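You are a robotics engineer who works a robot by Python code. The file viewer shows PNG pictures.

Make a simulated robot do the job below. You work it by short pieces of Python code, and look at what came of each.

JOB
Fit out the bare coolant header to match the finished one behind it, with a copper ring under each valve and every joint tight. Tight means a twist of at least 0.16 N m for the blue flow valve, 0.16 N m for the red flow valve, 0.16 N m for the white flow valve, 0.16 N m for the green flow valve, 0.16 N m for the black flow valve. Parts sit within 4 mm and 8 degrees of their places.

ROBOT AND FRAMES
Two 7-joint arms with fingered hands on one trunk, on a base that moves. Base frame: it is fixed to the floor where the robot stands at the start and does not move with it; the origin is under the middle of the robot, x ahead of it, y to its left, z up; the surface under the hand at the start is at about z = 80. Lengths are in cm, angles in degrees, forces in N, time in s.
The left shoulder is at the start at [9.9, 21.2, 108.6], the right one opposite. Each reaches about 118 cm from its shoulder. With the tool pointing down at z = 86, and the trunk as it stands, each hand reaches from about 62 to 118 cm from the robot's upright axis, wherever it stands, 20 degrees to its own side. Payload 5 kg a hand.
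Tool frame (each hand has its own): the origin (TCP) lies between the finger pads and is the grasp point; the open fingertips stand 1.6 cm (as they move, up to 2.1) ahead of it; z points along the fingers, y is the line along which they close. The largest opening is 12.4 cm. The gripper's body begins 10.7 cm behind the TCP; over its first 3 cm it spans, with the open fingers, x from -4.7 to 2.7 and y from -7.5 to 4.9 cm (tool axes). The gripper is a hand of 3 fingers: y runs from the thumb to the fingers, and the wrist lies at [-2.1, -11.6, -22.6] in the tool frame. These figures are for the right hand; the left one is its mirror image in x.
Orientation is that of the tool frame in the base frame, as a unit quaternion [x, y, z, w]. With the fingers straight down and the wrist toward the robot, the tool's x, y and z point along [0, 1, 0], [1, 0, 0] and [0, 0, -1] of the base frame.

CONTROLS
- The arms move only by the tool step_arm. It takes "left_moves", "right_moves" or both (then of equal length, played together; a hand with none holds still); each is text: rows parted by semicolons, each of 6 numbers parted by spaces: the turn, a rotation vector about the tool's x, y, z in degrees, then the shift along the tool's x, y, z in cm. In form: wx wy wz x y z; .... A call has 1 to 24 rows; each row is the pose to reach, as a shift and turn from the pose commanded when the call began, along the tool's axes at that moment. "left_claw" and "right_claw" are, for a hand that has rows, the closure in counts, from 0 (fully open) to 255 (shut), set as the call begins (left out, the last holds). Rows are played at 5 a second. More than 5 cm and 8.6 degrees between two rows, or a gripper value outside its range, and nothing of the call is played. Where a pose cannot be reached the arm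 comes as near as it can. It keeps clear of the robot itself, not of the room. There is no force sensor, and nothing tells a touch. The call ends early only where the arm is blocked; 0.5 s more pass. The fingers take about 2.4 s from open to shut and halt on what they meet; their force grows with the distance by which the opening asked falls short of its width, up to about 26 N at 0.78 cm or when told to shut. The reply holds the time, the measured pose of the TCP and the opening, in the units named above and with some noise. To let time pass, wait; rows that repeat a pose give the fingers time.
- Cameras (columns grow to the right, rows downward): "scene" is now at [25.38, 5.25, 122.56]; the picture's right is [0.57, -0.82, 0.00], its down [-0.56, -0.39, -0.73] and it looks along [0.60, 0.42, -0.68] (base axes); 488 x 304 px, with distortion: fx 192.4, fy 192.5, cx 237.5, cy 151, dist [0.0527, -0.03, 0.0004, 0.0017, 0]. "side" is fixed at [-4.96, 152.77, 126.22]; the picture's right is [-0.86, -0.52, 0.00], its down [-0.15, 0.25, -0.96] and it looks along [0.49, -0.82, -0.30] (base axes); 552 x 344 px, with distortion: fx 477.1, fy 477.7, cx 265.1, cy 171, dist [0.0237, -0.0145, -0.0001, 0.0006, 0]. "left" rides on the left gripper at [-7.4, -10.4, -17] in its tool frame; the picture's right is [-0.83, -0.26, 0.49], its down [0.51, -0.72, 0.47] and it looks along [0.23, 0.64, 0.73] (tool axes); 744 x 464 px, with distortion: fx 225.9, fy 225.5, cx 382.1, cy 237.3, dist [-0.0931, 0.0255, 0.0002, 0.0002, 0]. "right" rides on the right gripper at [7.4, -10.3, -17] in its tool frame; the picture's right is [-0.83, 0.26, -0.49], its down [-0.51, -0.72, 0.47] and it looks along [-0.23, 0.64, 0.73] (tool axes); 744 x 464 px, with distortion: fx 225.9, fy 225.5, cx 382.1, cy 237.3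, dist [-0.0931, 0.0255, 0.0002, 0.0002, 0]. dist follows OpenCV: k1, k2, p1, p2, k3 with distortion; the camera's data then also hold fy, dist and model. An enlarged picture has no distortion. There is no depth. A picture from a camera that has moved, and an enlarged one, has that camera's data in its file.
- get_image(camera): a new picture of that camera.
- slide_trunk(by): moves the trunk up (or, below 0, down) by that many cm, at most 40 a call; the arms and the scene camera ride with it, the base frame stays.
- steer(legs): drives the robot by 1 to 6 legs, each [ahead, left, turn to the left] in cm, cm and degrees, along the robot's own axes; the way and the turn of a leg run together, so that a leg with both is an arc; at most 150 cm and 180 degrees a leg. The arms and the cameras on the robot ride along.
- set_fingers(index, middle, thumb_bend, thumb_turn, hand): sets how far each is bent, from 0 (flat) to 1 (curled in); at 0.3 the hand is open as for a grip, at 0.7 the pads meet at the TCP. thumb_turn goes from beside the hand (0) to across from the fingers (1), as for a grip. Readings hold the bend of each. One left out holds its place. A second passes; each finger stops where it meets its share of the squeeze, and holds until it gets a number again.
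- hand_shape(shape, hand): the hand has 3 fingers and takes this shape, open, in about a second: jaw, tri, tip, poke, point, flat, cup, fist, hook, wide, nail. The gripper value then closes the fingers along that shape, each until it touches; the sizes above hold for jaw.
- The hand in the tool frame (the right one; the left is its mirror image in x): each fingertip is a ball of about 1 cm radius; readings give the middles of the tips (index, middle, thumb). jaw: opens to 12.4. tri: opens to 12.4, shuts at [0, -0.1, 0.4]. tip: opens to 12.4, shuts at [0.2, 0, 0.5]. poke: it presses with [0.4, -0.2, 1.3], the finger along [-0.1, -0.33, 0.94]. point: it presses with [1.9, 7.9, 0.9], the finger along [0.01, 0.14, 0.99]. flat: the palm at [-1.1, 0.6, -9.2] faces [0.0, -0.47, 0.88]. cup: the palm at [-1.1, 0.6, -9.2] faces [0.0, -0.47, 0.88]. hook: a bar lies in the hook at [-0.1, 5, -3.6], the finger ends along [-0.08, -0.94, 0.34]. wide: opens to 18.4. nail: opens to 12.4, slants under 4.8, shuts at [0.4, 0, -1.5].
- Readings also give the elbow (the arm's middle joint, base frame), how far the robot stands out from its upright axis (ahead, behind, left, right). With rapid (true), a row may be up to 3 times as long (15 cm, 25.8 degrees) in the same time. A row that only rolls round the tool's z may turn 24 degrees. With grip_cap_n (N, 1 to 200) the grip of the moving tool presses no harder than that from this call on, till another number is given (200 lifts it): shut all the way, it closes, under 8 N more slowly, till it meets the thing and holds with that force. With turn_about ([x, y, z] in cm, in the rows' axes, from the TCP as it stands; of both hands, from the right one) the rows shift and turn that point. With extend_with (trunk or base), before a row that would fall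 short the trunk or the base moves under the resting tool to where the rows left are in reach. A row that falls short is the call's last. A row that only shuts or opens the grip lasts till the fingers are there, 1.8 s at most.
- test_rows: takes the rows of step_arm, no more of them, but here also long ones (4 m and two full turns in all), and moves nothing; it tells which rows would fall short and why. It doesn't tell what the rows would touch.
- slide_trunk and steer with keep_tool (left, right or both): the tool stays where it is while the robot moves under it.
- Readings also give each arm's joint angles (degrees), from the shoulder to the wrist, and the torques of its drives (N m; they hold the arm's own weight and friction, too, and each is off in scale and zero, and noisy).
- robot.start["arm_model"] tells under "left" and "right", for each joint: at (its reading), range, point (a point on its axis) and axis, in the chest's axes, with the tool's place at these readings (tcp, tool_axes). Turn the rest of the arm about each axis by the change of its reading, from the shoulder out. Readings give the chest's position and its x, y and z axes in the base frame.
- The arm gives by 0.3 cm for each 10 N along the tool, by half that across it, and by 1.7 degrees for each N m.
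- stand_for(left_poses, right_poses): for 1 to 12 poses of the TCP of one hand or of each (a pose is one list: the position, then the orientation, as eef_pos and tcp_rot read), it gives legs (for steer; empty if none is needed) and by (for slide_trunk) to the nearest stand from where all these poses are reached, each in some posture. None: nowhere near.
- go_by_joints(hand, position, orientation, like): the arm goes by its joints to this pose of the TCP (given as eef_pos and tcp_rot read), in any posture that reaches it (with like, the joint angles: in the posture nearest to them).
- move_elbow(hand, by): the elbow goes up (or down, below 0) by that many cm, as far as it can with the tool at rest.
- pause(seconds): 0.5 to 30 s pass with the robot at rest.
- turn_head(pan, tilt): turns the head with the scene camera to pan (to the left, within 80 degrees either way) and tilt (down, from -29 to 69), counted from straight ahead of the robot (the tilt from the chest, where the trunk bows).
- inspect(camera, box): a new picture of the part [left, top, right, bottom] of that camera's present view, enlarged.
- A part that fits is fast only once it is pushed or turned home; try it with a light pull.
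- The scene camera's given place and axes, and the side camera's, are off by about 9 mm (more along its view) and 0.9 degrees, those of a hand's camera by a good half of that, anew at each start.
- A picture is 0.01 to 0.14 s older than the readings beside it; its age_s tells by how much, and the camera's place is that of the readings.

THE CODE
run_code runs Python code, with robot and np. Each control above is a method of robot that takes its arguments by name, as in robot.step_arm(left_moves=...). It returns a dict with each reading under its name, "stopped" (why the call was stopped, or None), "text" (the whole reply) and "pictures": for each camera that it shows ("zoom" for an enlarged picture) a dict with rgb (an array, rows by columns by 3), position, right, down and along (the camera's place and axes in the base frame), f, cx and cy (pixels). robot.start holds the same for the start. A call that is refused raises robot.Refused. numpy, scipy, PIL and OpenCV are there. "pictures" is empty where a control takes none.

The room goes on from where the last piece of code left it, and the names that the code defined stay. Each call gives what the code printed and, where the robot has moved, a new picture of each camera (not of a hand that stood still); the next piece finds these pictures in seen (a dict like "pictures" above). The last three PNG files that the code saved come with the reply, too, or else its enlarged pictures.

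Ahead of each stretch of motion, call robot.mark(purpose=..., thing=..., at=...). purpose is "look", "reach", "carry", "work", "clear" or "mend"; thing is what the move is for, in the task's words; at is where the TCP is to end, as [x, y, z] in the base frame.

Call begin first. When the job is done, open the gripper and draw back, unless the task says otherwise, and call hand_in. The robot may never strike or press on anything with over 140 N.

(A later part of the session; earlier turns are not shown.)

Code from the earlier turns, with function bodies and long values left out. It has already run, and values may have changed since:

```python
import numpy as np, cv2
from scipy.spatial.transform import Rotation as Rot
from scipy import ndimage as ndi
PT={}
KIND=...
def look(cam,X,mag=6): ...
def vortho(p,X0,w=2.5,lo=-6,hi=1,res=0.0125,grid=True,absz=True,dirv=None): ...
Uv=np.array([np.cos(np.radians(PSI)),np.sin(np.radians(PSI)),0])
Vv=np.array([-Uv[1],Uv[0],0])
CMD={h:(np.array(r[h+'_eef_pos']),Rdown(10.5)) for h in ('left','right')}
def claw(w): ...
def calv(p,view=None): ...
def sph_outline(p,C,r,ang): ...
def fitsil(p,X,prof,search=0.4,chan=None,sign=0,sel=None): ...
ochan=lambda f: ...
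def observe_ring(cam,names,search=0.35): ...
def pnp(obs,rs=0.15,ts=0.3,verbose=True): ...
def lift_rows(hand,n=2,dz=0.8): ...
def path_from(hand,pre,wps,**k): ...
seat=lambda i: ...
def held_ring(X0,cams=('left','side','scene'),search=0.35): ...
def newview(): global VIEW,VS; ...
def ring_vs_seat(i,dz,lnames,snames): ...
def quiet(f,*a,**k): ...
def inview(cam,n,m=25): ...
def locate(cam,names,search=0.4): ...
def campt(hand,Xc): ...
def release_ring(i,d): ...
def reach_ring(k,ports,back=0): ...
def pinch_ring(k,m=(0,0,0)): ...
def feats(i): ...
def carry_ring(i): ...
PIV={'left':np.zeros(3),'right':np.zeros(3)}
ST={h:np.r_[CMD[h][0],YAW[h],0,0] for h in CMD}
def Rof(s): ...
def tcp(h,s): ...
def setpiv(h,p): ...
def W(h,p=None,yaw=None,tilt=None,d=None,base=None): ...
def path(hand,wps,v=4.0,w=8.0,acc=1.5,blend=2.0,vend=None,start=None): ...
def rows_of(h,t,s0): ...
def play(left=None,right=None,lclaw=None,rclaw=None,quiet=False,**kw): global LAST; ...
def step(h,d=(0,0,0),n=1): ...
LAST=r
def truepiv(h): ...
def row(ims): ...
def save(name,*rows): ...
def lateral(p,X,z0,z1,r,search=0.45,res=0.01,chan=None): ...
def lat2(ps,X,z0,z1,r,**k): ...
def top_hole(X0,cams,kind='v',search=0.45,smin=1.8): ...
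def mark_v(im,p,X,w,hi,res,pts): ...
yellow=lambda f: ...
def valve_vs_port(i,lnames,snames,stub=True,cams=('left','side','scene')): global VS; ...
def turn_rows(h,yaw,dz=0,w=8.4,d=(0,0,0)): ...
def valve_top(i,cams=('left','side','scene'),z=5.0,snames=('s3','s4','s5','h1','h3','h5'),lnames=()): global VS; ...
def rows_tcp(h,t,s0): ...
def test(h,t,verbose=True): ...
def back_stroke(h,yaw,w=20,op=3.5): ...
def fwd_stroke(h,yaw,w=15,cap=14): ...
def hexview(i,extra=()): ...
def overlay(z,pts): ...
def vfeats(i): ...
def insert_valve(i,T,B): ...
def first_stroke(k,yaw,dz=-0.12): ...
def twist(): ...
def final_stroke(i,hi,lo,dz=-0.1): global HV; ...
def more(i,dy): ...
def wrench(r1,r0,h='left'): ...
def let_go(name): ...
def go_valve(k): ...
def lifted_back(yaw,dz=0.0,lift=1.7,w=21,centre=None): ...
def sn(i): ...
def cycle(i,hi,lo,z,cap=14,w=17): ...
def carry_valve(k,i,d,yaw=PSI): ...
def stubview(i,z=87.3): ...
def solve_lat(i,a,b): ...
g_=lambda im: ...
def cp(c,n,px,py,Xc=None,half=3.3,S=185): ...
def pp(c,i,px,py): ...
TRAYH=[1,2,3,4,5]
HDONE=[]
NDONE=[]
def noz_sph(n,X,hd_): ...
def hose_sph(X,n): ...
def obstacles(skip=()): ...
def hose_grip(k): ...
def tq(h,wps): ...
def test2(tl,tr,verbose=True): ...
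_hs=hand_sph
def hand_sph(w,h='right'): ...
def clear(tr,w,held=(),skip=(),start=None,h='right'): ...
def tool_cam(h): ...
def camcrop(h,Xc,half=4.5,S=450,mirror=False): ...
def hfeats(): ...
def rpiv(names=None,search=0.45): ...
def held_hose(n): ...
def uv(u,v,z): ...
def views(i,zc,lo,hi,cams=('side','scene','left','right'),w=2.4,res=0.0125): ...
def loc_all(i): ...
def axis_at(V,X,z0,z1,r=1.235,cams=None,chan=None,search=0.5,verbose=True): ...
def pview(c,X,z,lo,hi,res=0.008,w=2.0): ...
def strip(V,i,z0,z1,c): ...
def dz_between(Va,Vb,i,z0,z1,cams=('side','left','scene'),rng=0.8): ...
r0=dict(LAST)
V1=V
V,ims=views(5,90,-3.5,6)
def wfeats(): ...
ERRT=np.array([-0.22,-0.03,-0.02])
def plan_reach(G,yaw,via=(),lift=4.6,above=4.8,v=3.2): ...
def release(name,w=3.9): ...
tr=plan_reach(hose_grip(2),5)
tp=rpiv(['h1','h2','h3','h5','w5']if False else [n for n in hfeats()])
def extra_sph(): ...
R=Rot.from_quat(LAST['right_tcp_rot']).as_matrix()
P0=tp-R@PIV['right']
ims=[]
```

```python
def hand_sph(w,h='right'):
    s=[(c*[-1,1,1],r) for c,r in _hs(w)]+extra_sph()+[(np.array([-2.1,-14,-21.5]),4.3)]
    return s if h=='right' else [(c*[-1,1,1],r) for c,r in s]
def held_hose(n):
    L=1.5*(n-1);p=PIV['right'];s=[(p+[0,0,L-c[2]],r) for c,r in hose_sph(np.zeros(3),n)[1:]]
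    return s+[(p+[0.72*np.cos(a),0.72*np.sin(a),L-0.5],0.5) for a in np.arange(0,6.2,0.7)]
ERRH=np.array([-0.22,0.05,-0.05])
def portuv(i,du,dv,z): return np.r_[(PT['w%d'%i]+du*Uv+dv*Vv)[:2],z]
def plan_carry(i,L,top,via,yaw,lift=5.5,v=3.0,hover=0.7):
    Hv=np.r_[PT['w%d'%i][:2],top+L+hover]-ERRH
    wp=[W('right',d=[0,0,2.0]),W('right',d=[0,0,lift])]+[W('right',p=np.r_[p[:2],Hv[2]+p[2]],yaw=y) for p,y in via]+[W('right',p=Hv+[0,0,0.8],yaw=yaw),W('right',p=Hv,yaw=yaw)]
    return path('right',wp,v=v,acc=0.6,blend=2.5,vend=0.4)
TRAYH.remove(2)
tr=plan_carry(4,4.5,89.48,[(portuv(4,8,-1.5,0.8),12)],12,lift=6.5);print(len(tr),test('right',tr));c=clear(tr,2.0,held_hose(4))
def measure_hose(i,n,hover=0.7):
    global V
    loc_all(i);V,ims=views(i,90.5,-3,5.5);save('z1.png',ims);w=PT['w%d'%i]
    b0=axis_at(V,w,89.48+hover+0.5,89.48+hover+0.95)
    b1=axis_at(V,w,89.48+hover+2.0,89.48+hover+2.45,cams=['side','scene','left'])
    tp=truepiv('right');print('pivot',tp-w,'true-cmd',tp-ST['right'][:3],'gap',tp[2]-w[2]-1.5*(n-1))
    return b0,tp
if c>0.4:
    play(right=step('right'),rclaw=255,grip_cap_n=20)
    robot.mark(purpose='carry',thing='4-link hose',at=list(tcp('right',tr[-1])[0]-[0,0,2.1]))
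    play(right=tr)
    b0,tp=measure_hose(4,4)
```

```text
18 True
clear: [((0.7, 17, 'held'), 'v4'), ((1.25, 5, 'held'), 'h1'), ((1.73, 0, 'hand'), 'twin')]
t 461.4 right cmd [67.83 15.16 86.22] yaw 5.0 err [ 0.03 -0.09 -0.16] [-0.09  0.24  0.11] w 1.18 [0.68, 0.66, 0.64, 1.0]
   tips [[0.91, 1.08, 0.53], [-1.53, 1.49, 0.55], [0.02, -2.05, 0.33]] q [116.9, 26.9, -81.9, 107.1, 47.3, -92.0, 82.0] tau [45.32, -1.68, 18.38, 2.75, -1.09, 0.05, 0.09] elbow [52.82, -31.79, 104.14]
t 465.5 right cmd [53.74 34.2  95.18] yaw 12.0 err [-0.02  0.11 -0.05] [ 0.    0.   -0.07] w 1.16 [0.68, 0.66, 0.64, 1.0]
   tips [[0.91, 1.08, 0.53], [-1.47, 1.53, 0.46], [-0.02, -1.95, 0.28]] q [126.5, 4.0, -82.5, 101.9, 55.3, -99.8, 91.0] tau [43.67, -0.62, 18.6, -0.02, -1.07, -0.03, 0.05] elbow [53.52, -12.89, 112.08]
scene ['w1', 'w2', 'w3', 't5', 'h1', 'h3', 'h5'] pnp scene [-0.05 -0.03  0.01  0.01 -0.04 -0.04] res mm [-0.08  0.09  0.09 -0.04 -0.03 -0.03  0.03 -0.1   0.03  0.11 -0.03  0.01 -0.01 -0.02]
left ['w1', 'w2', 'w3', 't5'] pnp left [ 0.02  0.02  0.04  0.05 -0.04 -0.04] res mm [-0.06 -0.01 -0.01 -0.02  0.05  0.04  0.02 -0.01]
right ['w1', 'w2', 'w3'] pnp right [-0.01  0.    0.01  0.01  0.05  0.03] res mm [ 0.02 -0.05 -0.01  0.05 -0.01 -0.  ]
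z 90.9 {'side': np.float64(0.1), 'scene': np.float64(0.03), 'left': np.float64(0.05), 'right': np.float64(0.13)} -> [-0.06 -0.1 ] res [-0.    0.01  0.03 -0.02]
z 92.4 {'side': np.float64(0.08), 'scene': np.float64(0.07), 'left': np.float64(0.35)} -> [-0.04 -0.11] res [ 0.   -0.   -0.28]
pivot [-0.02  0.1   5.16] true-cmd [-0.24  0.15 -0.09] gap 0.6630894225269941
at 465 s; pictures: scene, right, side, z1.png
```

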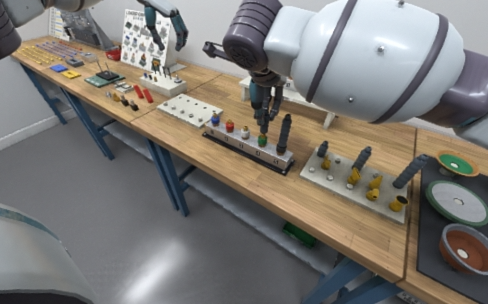

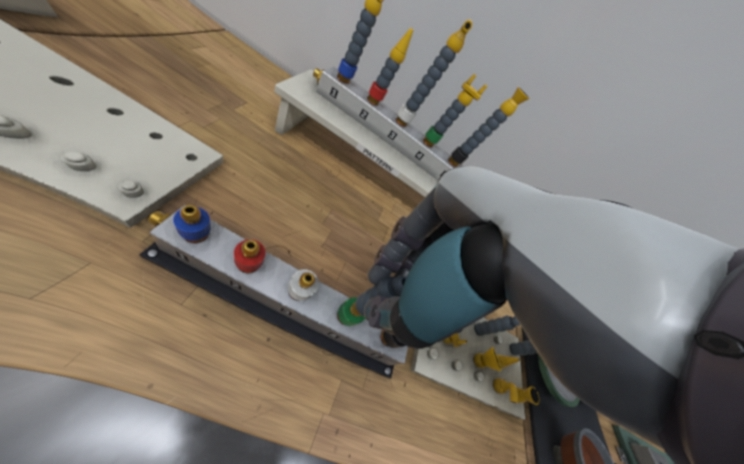

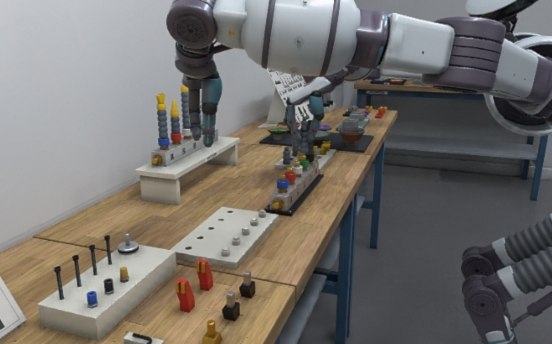

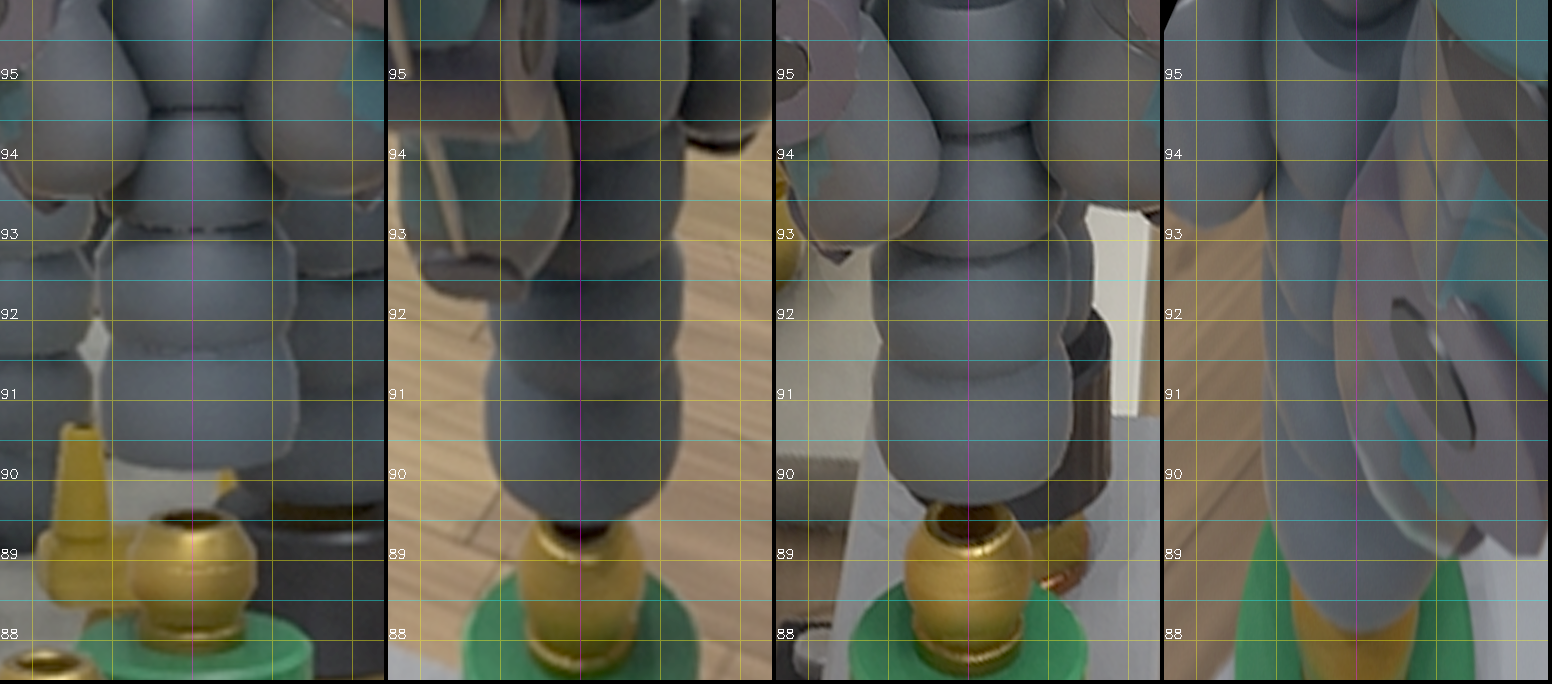

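```python
def groove_z(V,i,zexp,cams=('side',)):
    out=[]
    for c in cams:
        s=vortho(V[c],np.r_[PT['w%d'%i][:2],0],0.45,zexp-0.7,zexp+0.7,0.01,grid=False).astype(float).mean((1,2));s=ndi.gaussian_filter1d(s,3)-ndi.gaussian_filter1d(s,20)
        out.append(round(zexp+0.7-0.01*s.argmin(),2))
    return out
def press(name,i,dxy,travel,over=0.88):
    global r0,V,V1
    m=np.r_[dxy,-(travel+over)];r0=dict(LAST)
    robot.mark(purpose='work',thing=name,at=list(CMD['right'][0]+np.r_[dxy,-travel]))
    play(right=path('right',[W('right',d=np.r_[dxy,-0.55]),W('right',d=m)],v=0.55,acc=0.4,vend=0.15))
    wrench(LAST,r0,'right');quiet(loc_all,i)
def pull(i,up=1.0):
    play(right=path('right',[W('right',d=[0,0,up])],v=0.4,acc=0.4,vend=0.2));wrench(LAST,r0,'right');quiet(loc_all,i)
press('4-link hose',4,-b0,2.12)
V1,im1=views(4,90,-3,4);g=groove_z(V1,4,91.0);print('groove',g)
if abs(g[0]-91.0)<0.06:
    pull(4);V,im2=views(4,90,-3,4);print('groove',groove_z(V,4,91.0),dz_between(V1,V,4,89.0,91.4));save('z1.png',im1,im2)
else: save('z1.png',im1)
```

```text
t 467.3 right cmd [53.8  34.3  92.18] yaw 12.0 err [-0.07  0.09  0.65] [ 0.18 -0.14 -0.07] w 1.21 [0.69, 0.68, 0.64, 1.0]
   tips [[0.91, 1.05, 0.51], [-1.63, 1.36, 0.38], [-0.02, -1.95, 0.28]] q [124.7, 4.1, -83.6, 102.1, 53.2, -98.9, 91.5] tau [35.79, -0.37, 11.52, 0.43, 0.45, -0.71, -0.12] elbow [53.39, -12.83, 110.31]
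by torques: F [ -1.55  -1.96 -13.86] M [ 0.07 -0.55 -0.14] | spring-back [ 0.01  0.08 -2.3 ] [ 0.18 -0.14  0.  ]
groove [np.float64(90.95)]
t 468.3 right cmd [53.8  34.3  93.18] yaw 12.0 err [ 0.02 -0.04 -0.43] [-0.07 -0.09  0.02] w 1.13 [0.69, 0.67, 0.64, 1.0]
   tips [[0.98, 1.15, 0.44], [-1.65, 1.54, 0.4], [0.01, -2.06, 0.34]] q [124.8, 4.1, -83.4, 102.2, 53.5, -99.2, 91.3] tau [45.4, -0.53, 19.36, 0.16, -1.3, -0.57, 0.02] elbow [53.39, -12.83, 110.31]
by torques: F [-0.9  -0.66  2.76] M [-0.35 -0.25 -0.27] | spring-back [ 0.1  -0.05 -2.38] [-0.07 -0.09  0.09]
groove [np.float64(90.98)] [('side', np.float64(0.03), 0.93), ('left', np.float64(0.05), 0.91), ('scene', np.float64(0.05), 0.94)]
at 468 s; pictures: scene, right, side, z1.png
```

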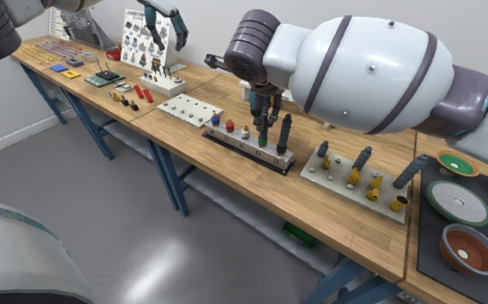

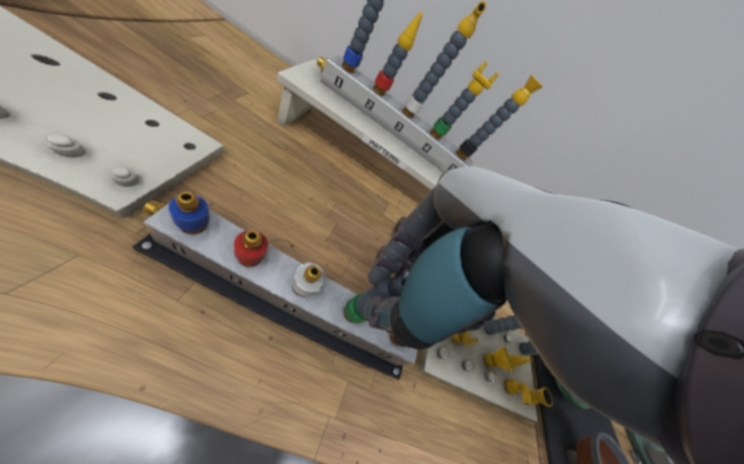

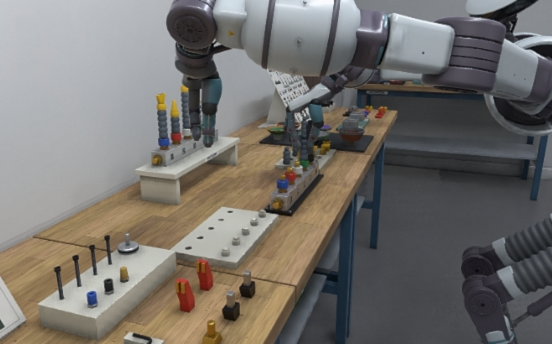

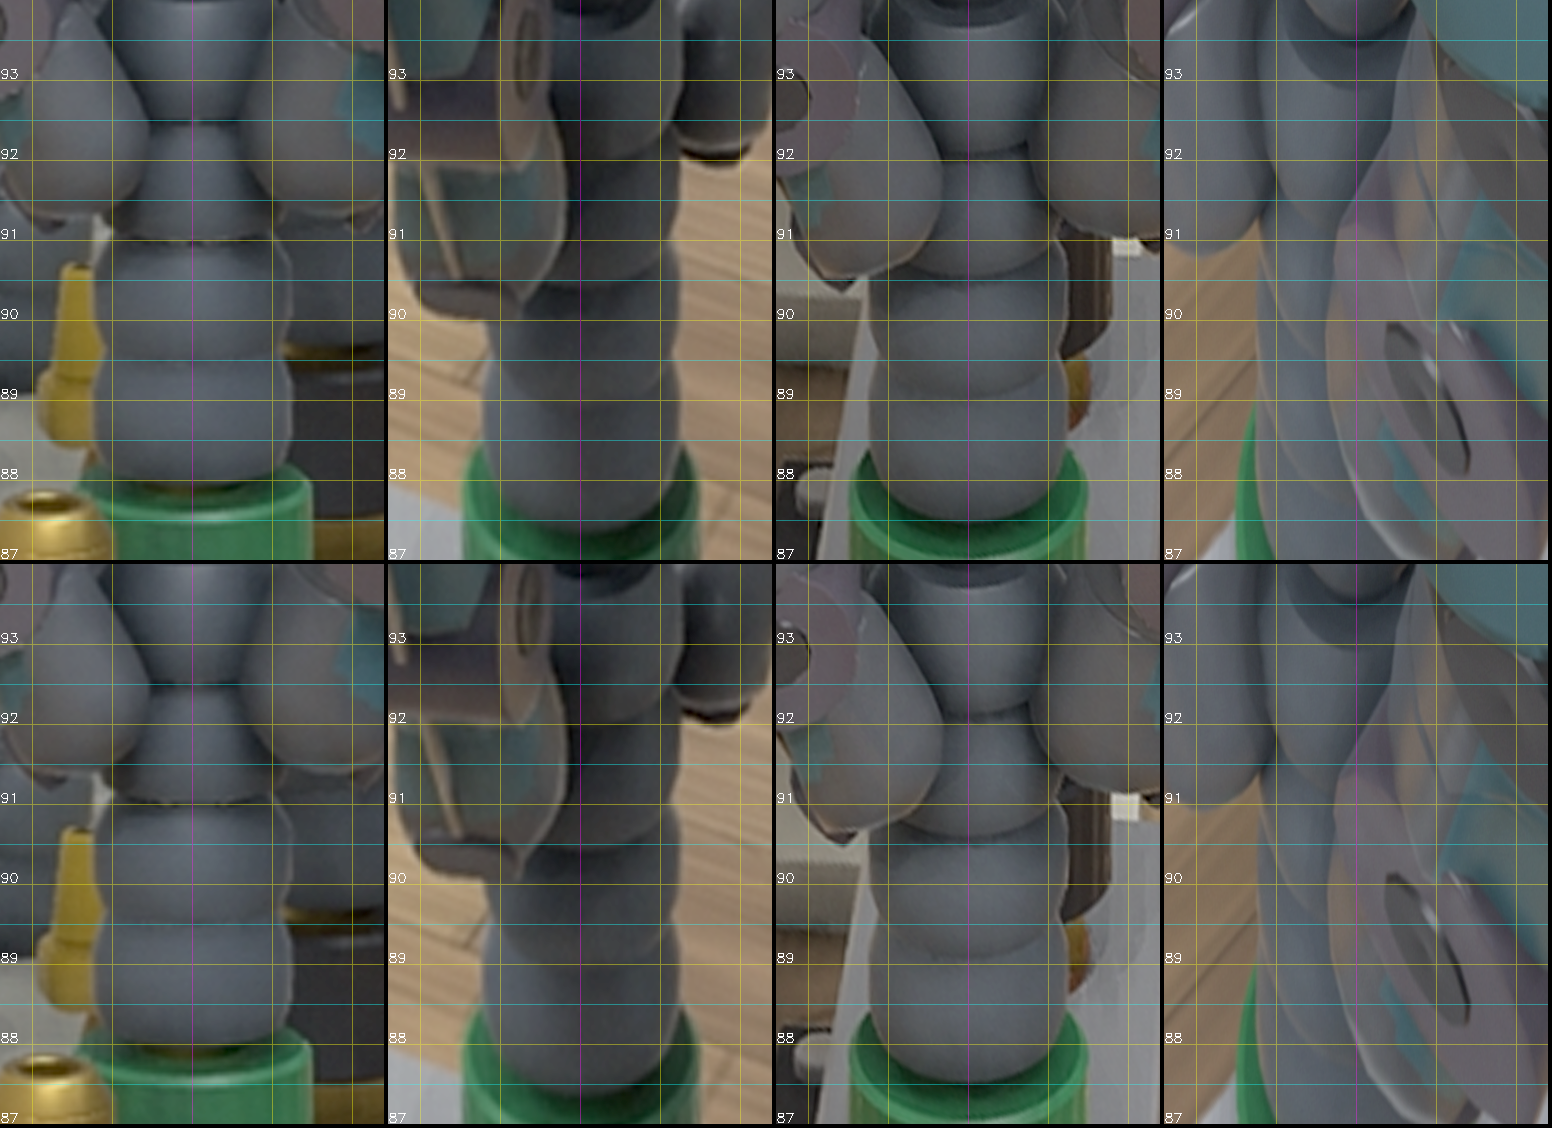

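```python
HDONE.append(4);PT['t4']=PT['w4']+[0,0,6.04];PT['t5']=PT['w5']+[0,0,9.04]
release('4-link hose')
z0=ST['right'][2]
tr=plan_reach(hose_grip(5),15,via=[W('right',p=portuv(4,7.5,-2.0,z0+6.3))]);print(len(tr),test('right',tr));c=clear(tr,3.8)
if c>0.25:
    robot.mark(purpose='reach',thing='7-link hose',at=list(tcp('right',tr[-1])[0]))
    play(right=tr)
    tp=rpiv(hfeats());print('to grip',tp-hose_grip(5))
    quiet(locate,'scene',['w1','w2','w3','t5','h1']);quiet(locate,'left',['w1','w2','w3','t5'])
    print(top_hole(PT['t4'],('scene','left','side'),'h'),PT['t4'])
    save('z1.png',[g_(look('right',tp,4)['rgb']),g_(look('scene',tp,6)['rgb'])])
```

```text
22 True
clear: [((0.29, 0, 'hand'), 'H4'), ((0.35, 20, 'hand'), 'h5')]
t 474.7 right cmd [70.67 -0.19 90.71] yaw 15.0 err [ 0.04  0.07 -0.34] [ 0.02 -0.16 -0.21] w 4.1 [0.58, 0.58, 0.56, 1.0]
   tips [[0.83, 2.88, 0.5], [-1.55, 2.92, 0.49], [-0.08, -3.14, 0.34]] q [121.2, 46.8, -81.5, 114.0, 56.4, -79.1, 64.1] tau [40.69, -1.11, 18.56, 0.81, -0.89, 0.52, 0.14] elbow [47.09, -47.12, 108.16]
true-cmd [-0.17  0.12 -0.2 ] true-reading [-0.21  0.05  0.14]
to grip [ 0.05  0.15 -0.18]
(array([53.54, 33.88, 95.51]), [0.0, 0.01, 0.01]) [53.54 33.89 95.52]
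at 475 s; pictures: scene, right, side, z1.png
```

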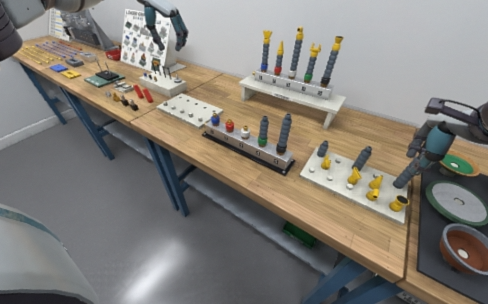

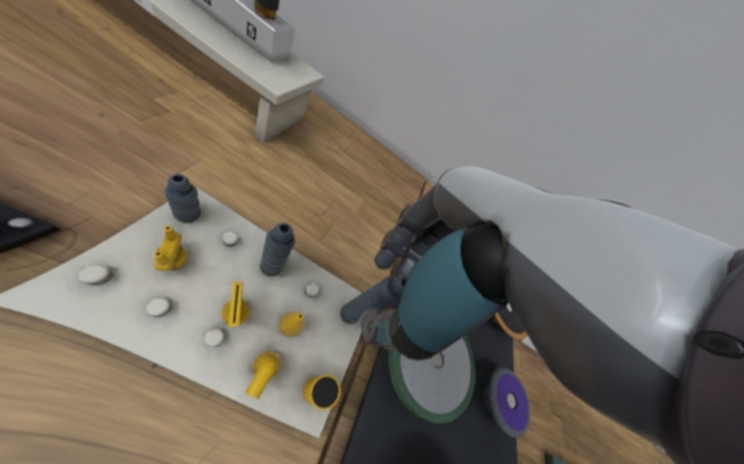

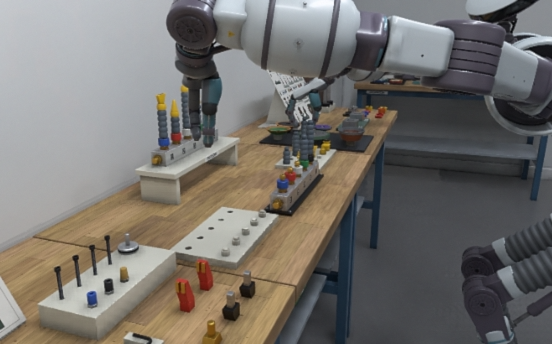

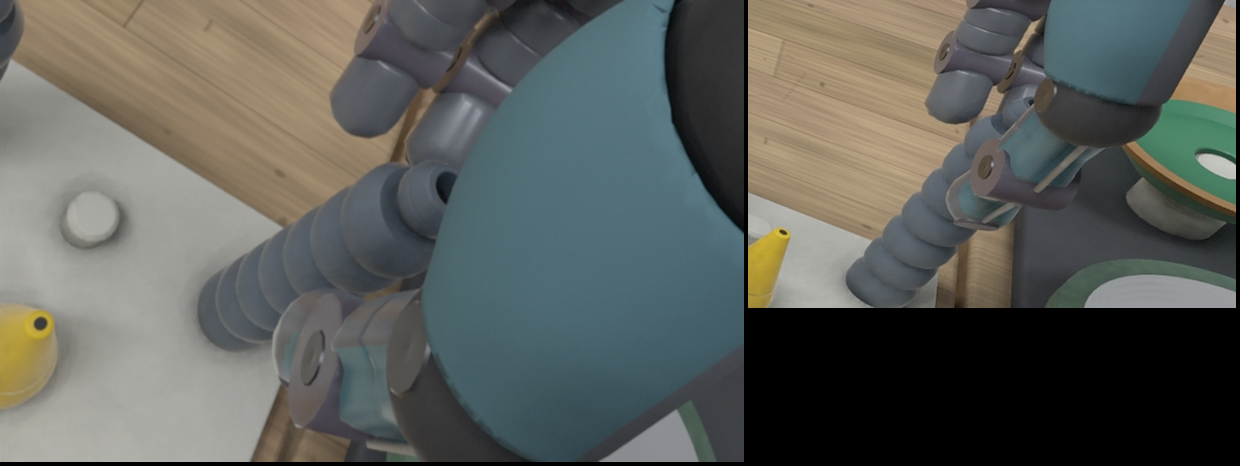

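```python
def grip(k,tp,cap=20):
    m=hose_grip(k)-tp
    if np.abs(m).max()<0.09: m=np.zeros(3)
    play(right=step('right',m),rclaw=255,grip_cap_n=cap)
TRAYH.remove(5)
grip(5,tp)
tr=plan_carry(3,9.0,89.48,[(uv(-1.5,-15,1.5),15),(portuv(3,6.5,-3.5,1.2),18)],18,lift=6.5,v=3.2);print(len(tr),test('right',tr));c=clear(tr,2.0,held_hose(7))
if c>0.55:
    robot.mark(purpose='carry',thing='7-link hose',at=list(tcp('right',tr[-1])[0]-[0,0,2.1]))
    play(right=tr)
    b0,tp=measure_hose(3,7);print(groove_z(V,3,93.1))
```

```text
t 475.3 right cmd [70.62 -0.34 90.9 ] yaw 15.0 err [ 0.12  0.05 -0.17] [-0.05 -0.25 -0.3 ] w 3.27 [0.6, 0.62, 0.59, 1.0]
   tips [[0.77, 2.5, 0.43], [-1.64, 2.33, 0.46], [0.17, -2.66, 0.32]] q [121.2, 46.9, -81.3, 114.1, 56.6, -79.2, 64.0] tau [41.53, -0.74, 18.43, 0.83, -0.93, 0.44, 0.11] elbow [46.7, -47.21, 108.04]
24 True
clear: [((0.7, 23, 'held'), 'v3'), ((1.67, 8, 'held'), 'h3')]
t 481.0 right cmd [52.51 40.49 99.68] yaw 18.0 err [ 0.13  0.03 -0.13] [-0.23 -0.12 -0.02] w 1.49 [0.68, 0.68, 0.63, 1.0]
   tips [[0.83, 1.38, 0.39], [-1.54, 1.3, 0.48], [0.16, -1.98, 0.37]] q [135.9, -1.8, -86.3, 93.8, 63.8, -91.4, 87.2] tau [41.85, 1.42, 17.37, -2.44, -1.1, 0.05, 0.1] elbow [51.42, -8.55, 119.38]
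scene ['w1', 'w2', 't5', 't4', 'h1', 'h3'] pnp scene [-0.04 -0.02  0.02  0.01  0.03  0.05] res mm [-0.03  0.08  0.05 -0.04  0.06 -0.03 -0.06 -0.07  0.02  0.1  -0.04 -0.01]
left ['w1', 'w2', 't5'] pnp left [ 0.01  0.01  0.03  0.04 -0.16  0.03] res mm [-0.05 -0.    0.03 -0.01  0.02  0.01]
right ['w1', 'w2', 't5', 'h1', 'h3'] pnp right [-0.03 -0.01 -0.12 -0.05  0.1  -0.05] res mm [-0.    0.05 -0.07  0.03  0.03 -0.21  0.12 -0.   -0.06  0.04]
z 90.9 {'side': np.float64(0.1), 'scene': np.float64(-0.3), 'left': np.float64(0.18), 'right': np.float64(-0.08)} -> [-0.23  0.18] res [ 0.02  0.01 -0.01 -0.01]
z 92.4 {'side': np.float64(0.08), 'scene': np.float64(-0.26), 'left': np.float64(0.16)} -> [-0.2   0.17] res [ 0.02 -0.   -0.02]
pivot [-0.08  0.    9.68] true-cmd [-0.3   0.05 -0.07] gap 0.677529320539918
[np.float64(92.91)]
at 481 s; pictures: scene, right, side, z1.png
```

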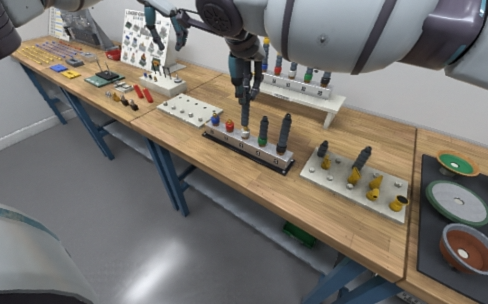

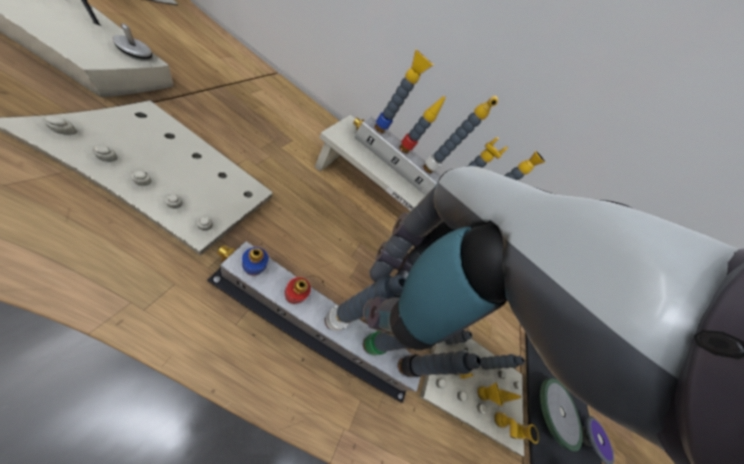

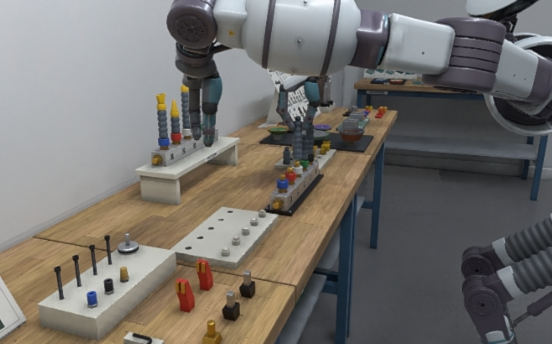

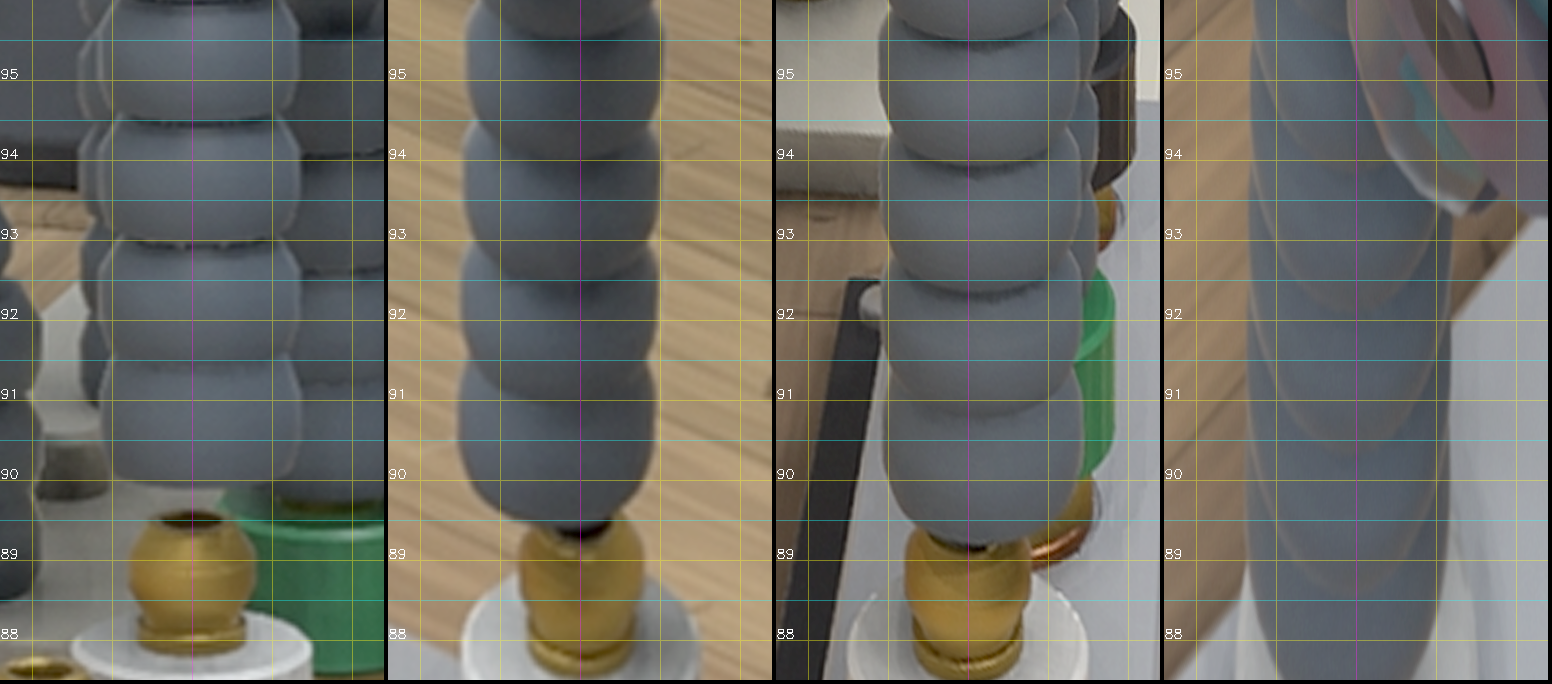

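```python
def grip(k,tp,cap=20):
    m=hose_grip(k)-tp
    if np.abs(m).max()>0.2: play(right=step('right',m),quiet=True)
    play(right=step('right'),rclaw=255,grip_cap_n=cap)
def press(name,i,dxy,travel,over=0.88):
    global r0,V,V1
    m=np.r_[dxy,-(travel+over)];r0=dict(LAST)
    robot.mark(purpose='work',thing=name,at=list(CMD['right'][0]+np.r_[dxy,-travel]))
    play(right=path('right',[W('right',d=np.r_[dxy,-0.45]),W('right',d=m)],v=0.5,acc=0.35,vend=0.15,blend=0.2))
    wrench(LAST,r0,'right');quiet(loc_all,i)
def seat_hose(i,n,dxy,travel):
    global V,V1
    press('%d-link hose'%n,i,dxy,travel)
    V1,im1=views(i,90,-3,4);g=groove_z(V1,i,91.0);print('groove',g)
    if abs(g[0]-90.97)<0.07:
        pull(i,1.05);V,im2=views(i,90,-3,4);print('groove',groove_z(V,i,91.0),dz_between(V1,V,i,88.8,90.8));save('z1.png',im1,im2)
    else: save('z1.png',im1)
seat_hose(3,7,-b0,2.0)
```

```text
t 482.8 right cmd [52.75 40.31 96.8 ] yaw 18.0 err [-0.04 -0.07  0.56] [-0.13 -0.19  0.3 ] w 1.5 [0.68, 0.69, 0.63, 1.0]
   tips [[0.74, 1.45, 0.43], [-1.54, 1.3, 0.48], [0.16, -1.98, 0.37]] q [134.2, -1.4, -87.3, 94.7, 61.9, -90.7, 87.9] tau [35.21, 0.82, 10.5, -0.41, 0.6, -0.94, -0.13] elbow [51.88, -8.49, 117.97]
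by torques: F [ -2.54  -4.16 -12.31] M [ 0.23 -0.52 -0.08] | spring-back [ 0.07 -0.28 -2.19] [ 0.09 -0.07  0.32]
groove [np.float64(90.93)]
t 484.0 right cmd [52.75 40.31 97.85] yaw 18.0 err [-0.05  0.09 -0.18] [-0.09  0.07  0.23] w 1.45 [0.68, 0.68, 0.63, 1.0]
   tips [[0.74, 1.45, 0.43], [-1.54, 1.3, 0.48], [0.16, -1.98, 0.37]] q [134.5, -1.5, -87.0, 94.6, 62.4, -91.0, 87.7] tau [45.32, 4.1, 19.31, -2.59, -1.88, -0.45, 0.15] elbow [51.91, -8.67, 117.91]
by torques: F [ 0.02 -5.28  5.02] M [ 0.81 -0.33  0.19] | spring-back [ 0.06 -0.12 -1.88] [0.13 0.19 0.25]
groove [np.float64(90.96)] [('side', np.float64(0.08), 0.86), ('left', np.float64(0.05), 0.92), ('scene', np.float64(0.05), 0.88)]
at 484 s; pictures: scene, right, side, z1.png
```

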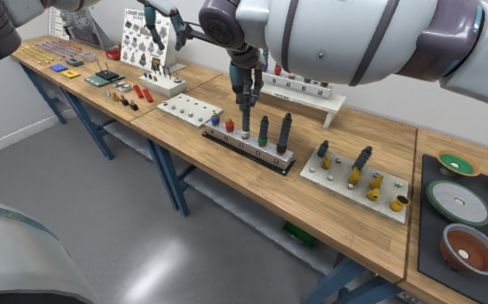

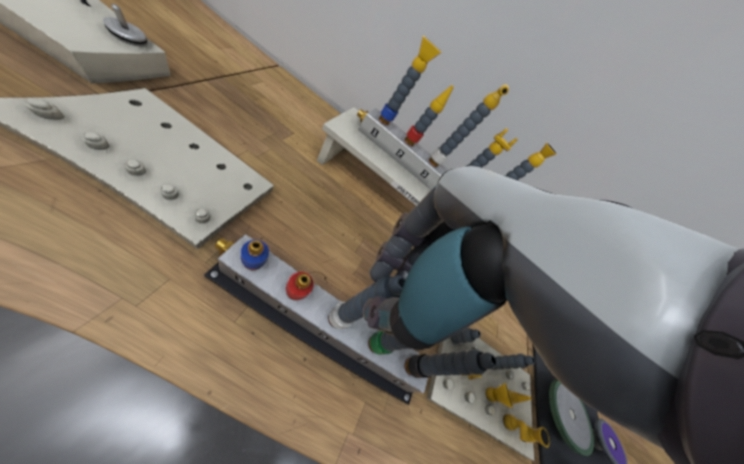

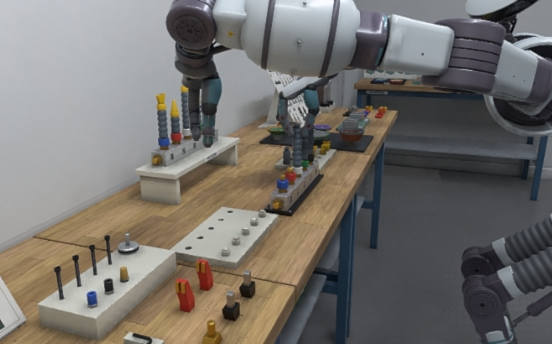

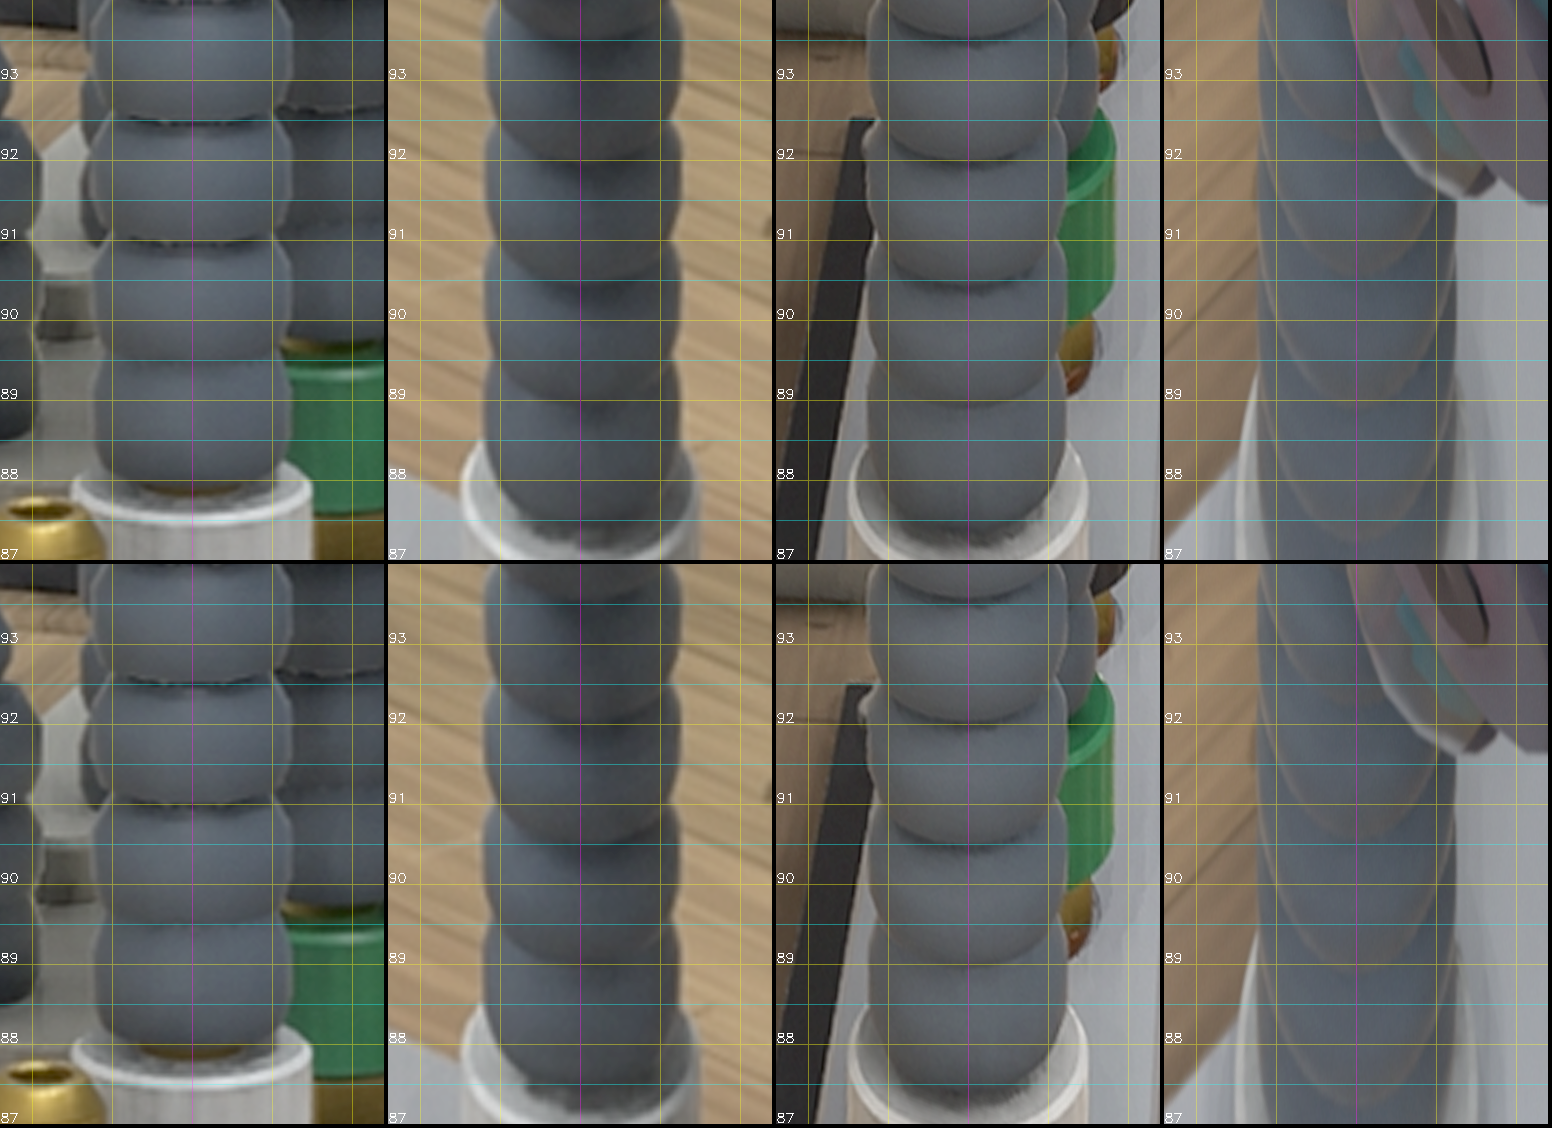

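```python
HDONE.append(3);PT['t3']=PT['w3']+[0,0,10.54]
release('7-link hose')
z0=ST['right'][2]
tr=plan_reach(hose_grip(1),-12,via=[W('right',p=portuv(3,9,-9,z0+2),yaw=5)]);print(len(tr),test('right',tr));c=clear(tr,3.8)
if c>0.25:
    robot.mark(purpose='reach',thing='3-link hose',at=list(tcp('right',tr[-1])[0]))
    play(right=tr)
    tp=rpiv(hfeats());print('to grip',tp-hose_grip(1))
    quiet(locate,'scene',['w1','w2','t4','t5']);quiet(locate,'left',['w1','w2','t5'])
    print(top_hole(PT['t3'],('scene','left','side'),'h'),PT['t3'])
    save('z1.png',[g_(look('right',tp,4)['rgb']),g_(look('scene',tp,6)['rgb'])])
```

```text
18 True
clear: [((0.19, 0, 'hand'), 'H3'), ((0.38, 16, 'hand'), 'h1')]
at 485 s; pictures: scene, right, side
```

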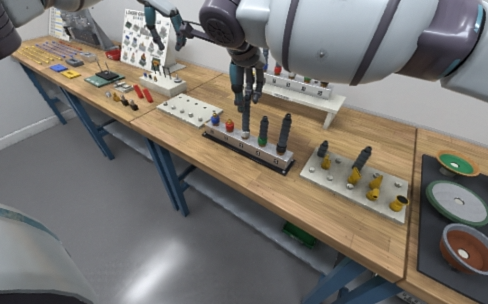

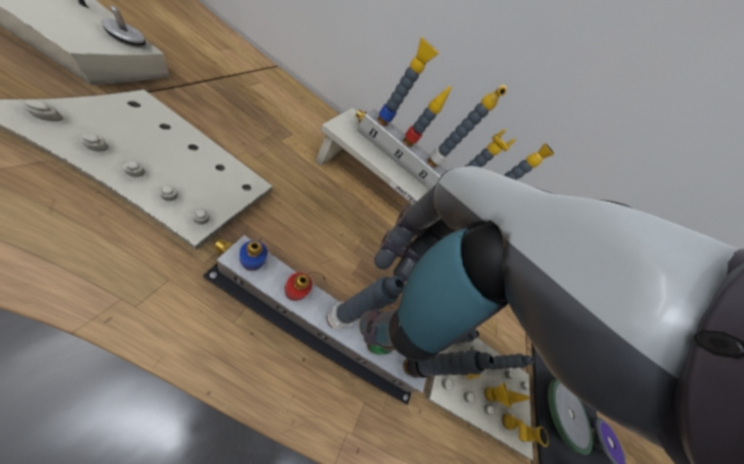

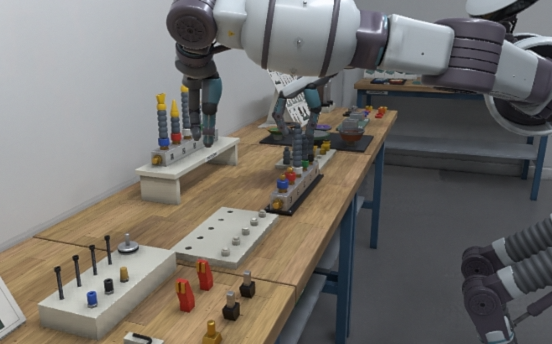

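```python
_clear=clear
def clear(tr,w,held=(),skip=(),start=None,h='right'):
    o=np.r_[-0.22,0.02,-0.03,0,0,0]
    return _clear([t+o for t in tr],w,held,skip,(ST[h] if start is None else start)+o,h)
c=clear(tr,3.8)
if c>0.25:
    robot.mark(purpose='reach',thing='3-link hose',at=list(tcp('right',tr[-1])[0]))
    play(right=tr)
    tp=rpiv(hfeats());print('to grip',tp-hose_grip(1))
    quiet(locate,'scene',['w1','w2','t4','t5']);quiet(locate,'left',['w1','w2','t5'])
    print(top_hole(PT['t3'],('scene','left','side'),'h'),PT['t3'])
    save('z1.png',[g_(look('right',tp,4)['rgb']),g_(look('scene',tp,6)['rgb'])])
```

```text
clear: [((0.4, 0, 'hand'), 'H3'), ((0.59, 16, 'hand'), 'h1')]
t 489.3 right cmd [66.95 20.25 84.73] yaw -12.0 err [ 0.11 -0.08 -0.2 ] [0.02 0.16 0.14] w 4.03 [0.58, 0.58, 0.57, 1.0]
   tips [[0.9, 2.95, 0.5], [-1.55, 2.91, 0.52], [0.07, -3.09, 0.31]] q [126.5, 17.0, -95.4, 100.1, 54.8, -94.9, 105.5] tau [47.18, -1.14, 18.46, 0.62, -1.16, -0.3, 0.15] elbow [54.2, -23.93, 111.19]
true-cmd [-0.26  0.02 -0.05] true-reading [-0.37  0.1   0.15]
to grip [-0.04  0.05 -0.03]
(array([ 52.35,  40.17, 100.02]), [0.0, 0.01, 0.01]) [ 52.35  40.18 100.02]
at 489 s; pictures: scene, right, side, z1.png
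```

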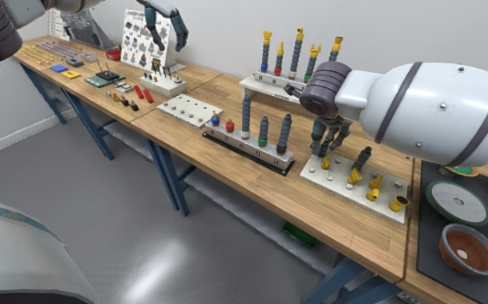

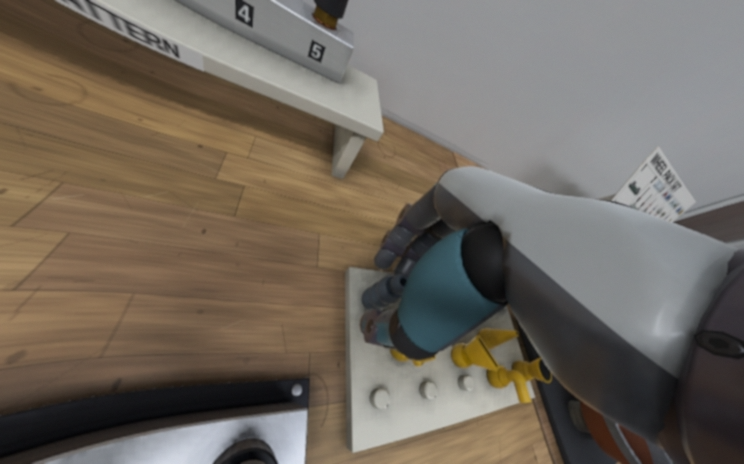

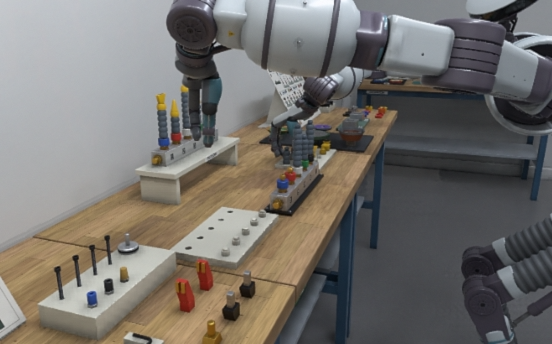

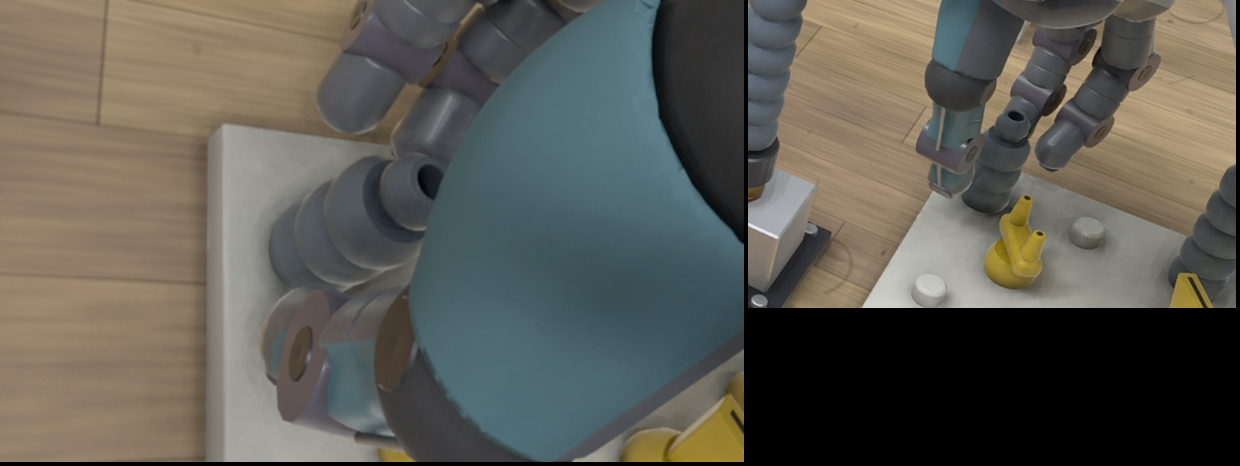

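```python
TRAYH.remove(1)
tr=plan_carry(2,3.0,89.48,[(portuv(4,10,0,1.0),5),(portuv(2,9,-0.5,1.0),12)],12,lift=6.0,v=3.2);print(len(tr),test('right',tr));c=clear(tr,2.0,held_hose(3))
if c>0.55:
    grip(1,tp)
    robot.mark(purpose='carry',thing='3-link hose',at=list(tcp('right',tr[-1])[0]-[0,0,2.1]))
    play(right=tr)
    b0,tp=measure_hose(2,3);print(groove_z(V,2,93.1))
```

```text
20 True
clear: [((0.72, 19, 'held'), 'v2')]
t 490.8 right cmd [66.95 20.25 84.73] yaw -12.0 err [ 0.12 -0.08 -0.15] [0.02 0.16 0.14] w 1.73 [0.67, 0.66, 0.62, 1.0]
   tips [[0.88, 1.54, 0.55], [-1.6, 1.57, 0.54], [0.05, -2.3, 0.39]] q [126.5, 17.0, -95.4, 100.1, 54.8, -94.9, 105.5] tau [46.43, -1.8, 18.27, 0.42, -0.94, -0.32, 0.09] elbow [54.2, -23.93, 111.19]
t 495.2 right cmd [51.35 46.79 93.68] yaw 12.0 err [ 0.01 -0.08 -0.12] [ 0.09 -0.07 -0.23] w 1.33 [0.68, 0.67, 0.64, 1.0]
   tips [[0.93, 1.44, 0.59], [-1.56, 1.51, 0.47], [0.02, -2.02, 0.25]] q [133.1, -10.7, -90.1, 84.9, 60.6, -91.8, 93.9] tau [43.06, 1.42, 17.89, -1.48, -1.17, -0.06, 0.08] elbow [49.21, -1.34, 116.07]
scene ['w1', 't5', 't4', 't3', 'h3'] pnp scene [-0.03 -0.02 -0.   -0.01 -0.02 -0.04] res mm [ 0.02  0.09  0.07 -0.01 -0.03 -0.   -0.03 -0.1  -0.03  0.02]
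left ['w1'] pnp left [ 0.01  0.01 -0.    0.13 -0.12 -0.1 ] res mm [ 0. -0.]
right ['w1', 't4'] pnp right [-0.   -0.   -0.02  0.08  0.14 -0.2 ] res mm [-0.01  0.03  0.01 -0.02]
z 90.9 {'side': np.float64(0.0), 'scene': np.float64(0.08), 'left': np.float64(-0.05), 'right': np.float64(0.04)} -> [ 0.05 -0.07] res [-0.01  0.    0.02 -0.  ]
z 92.4 {'side': np.float64(-0.03), 'scene': np.float64(0.1), 'left': np.float64(-0.29)} -> [0.26 0.14] res [-0.26  0.    0.  ]
pivot [ 0.   -0.05  3.84] true-cmd [-0.22 -0.    0.09] gap 0.8397120587652864
[np.float64(93.19)]
at 495 s; pictures: scene, right, side, z1.png
```

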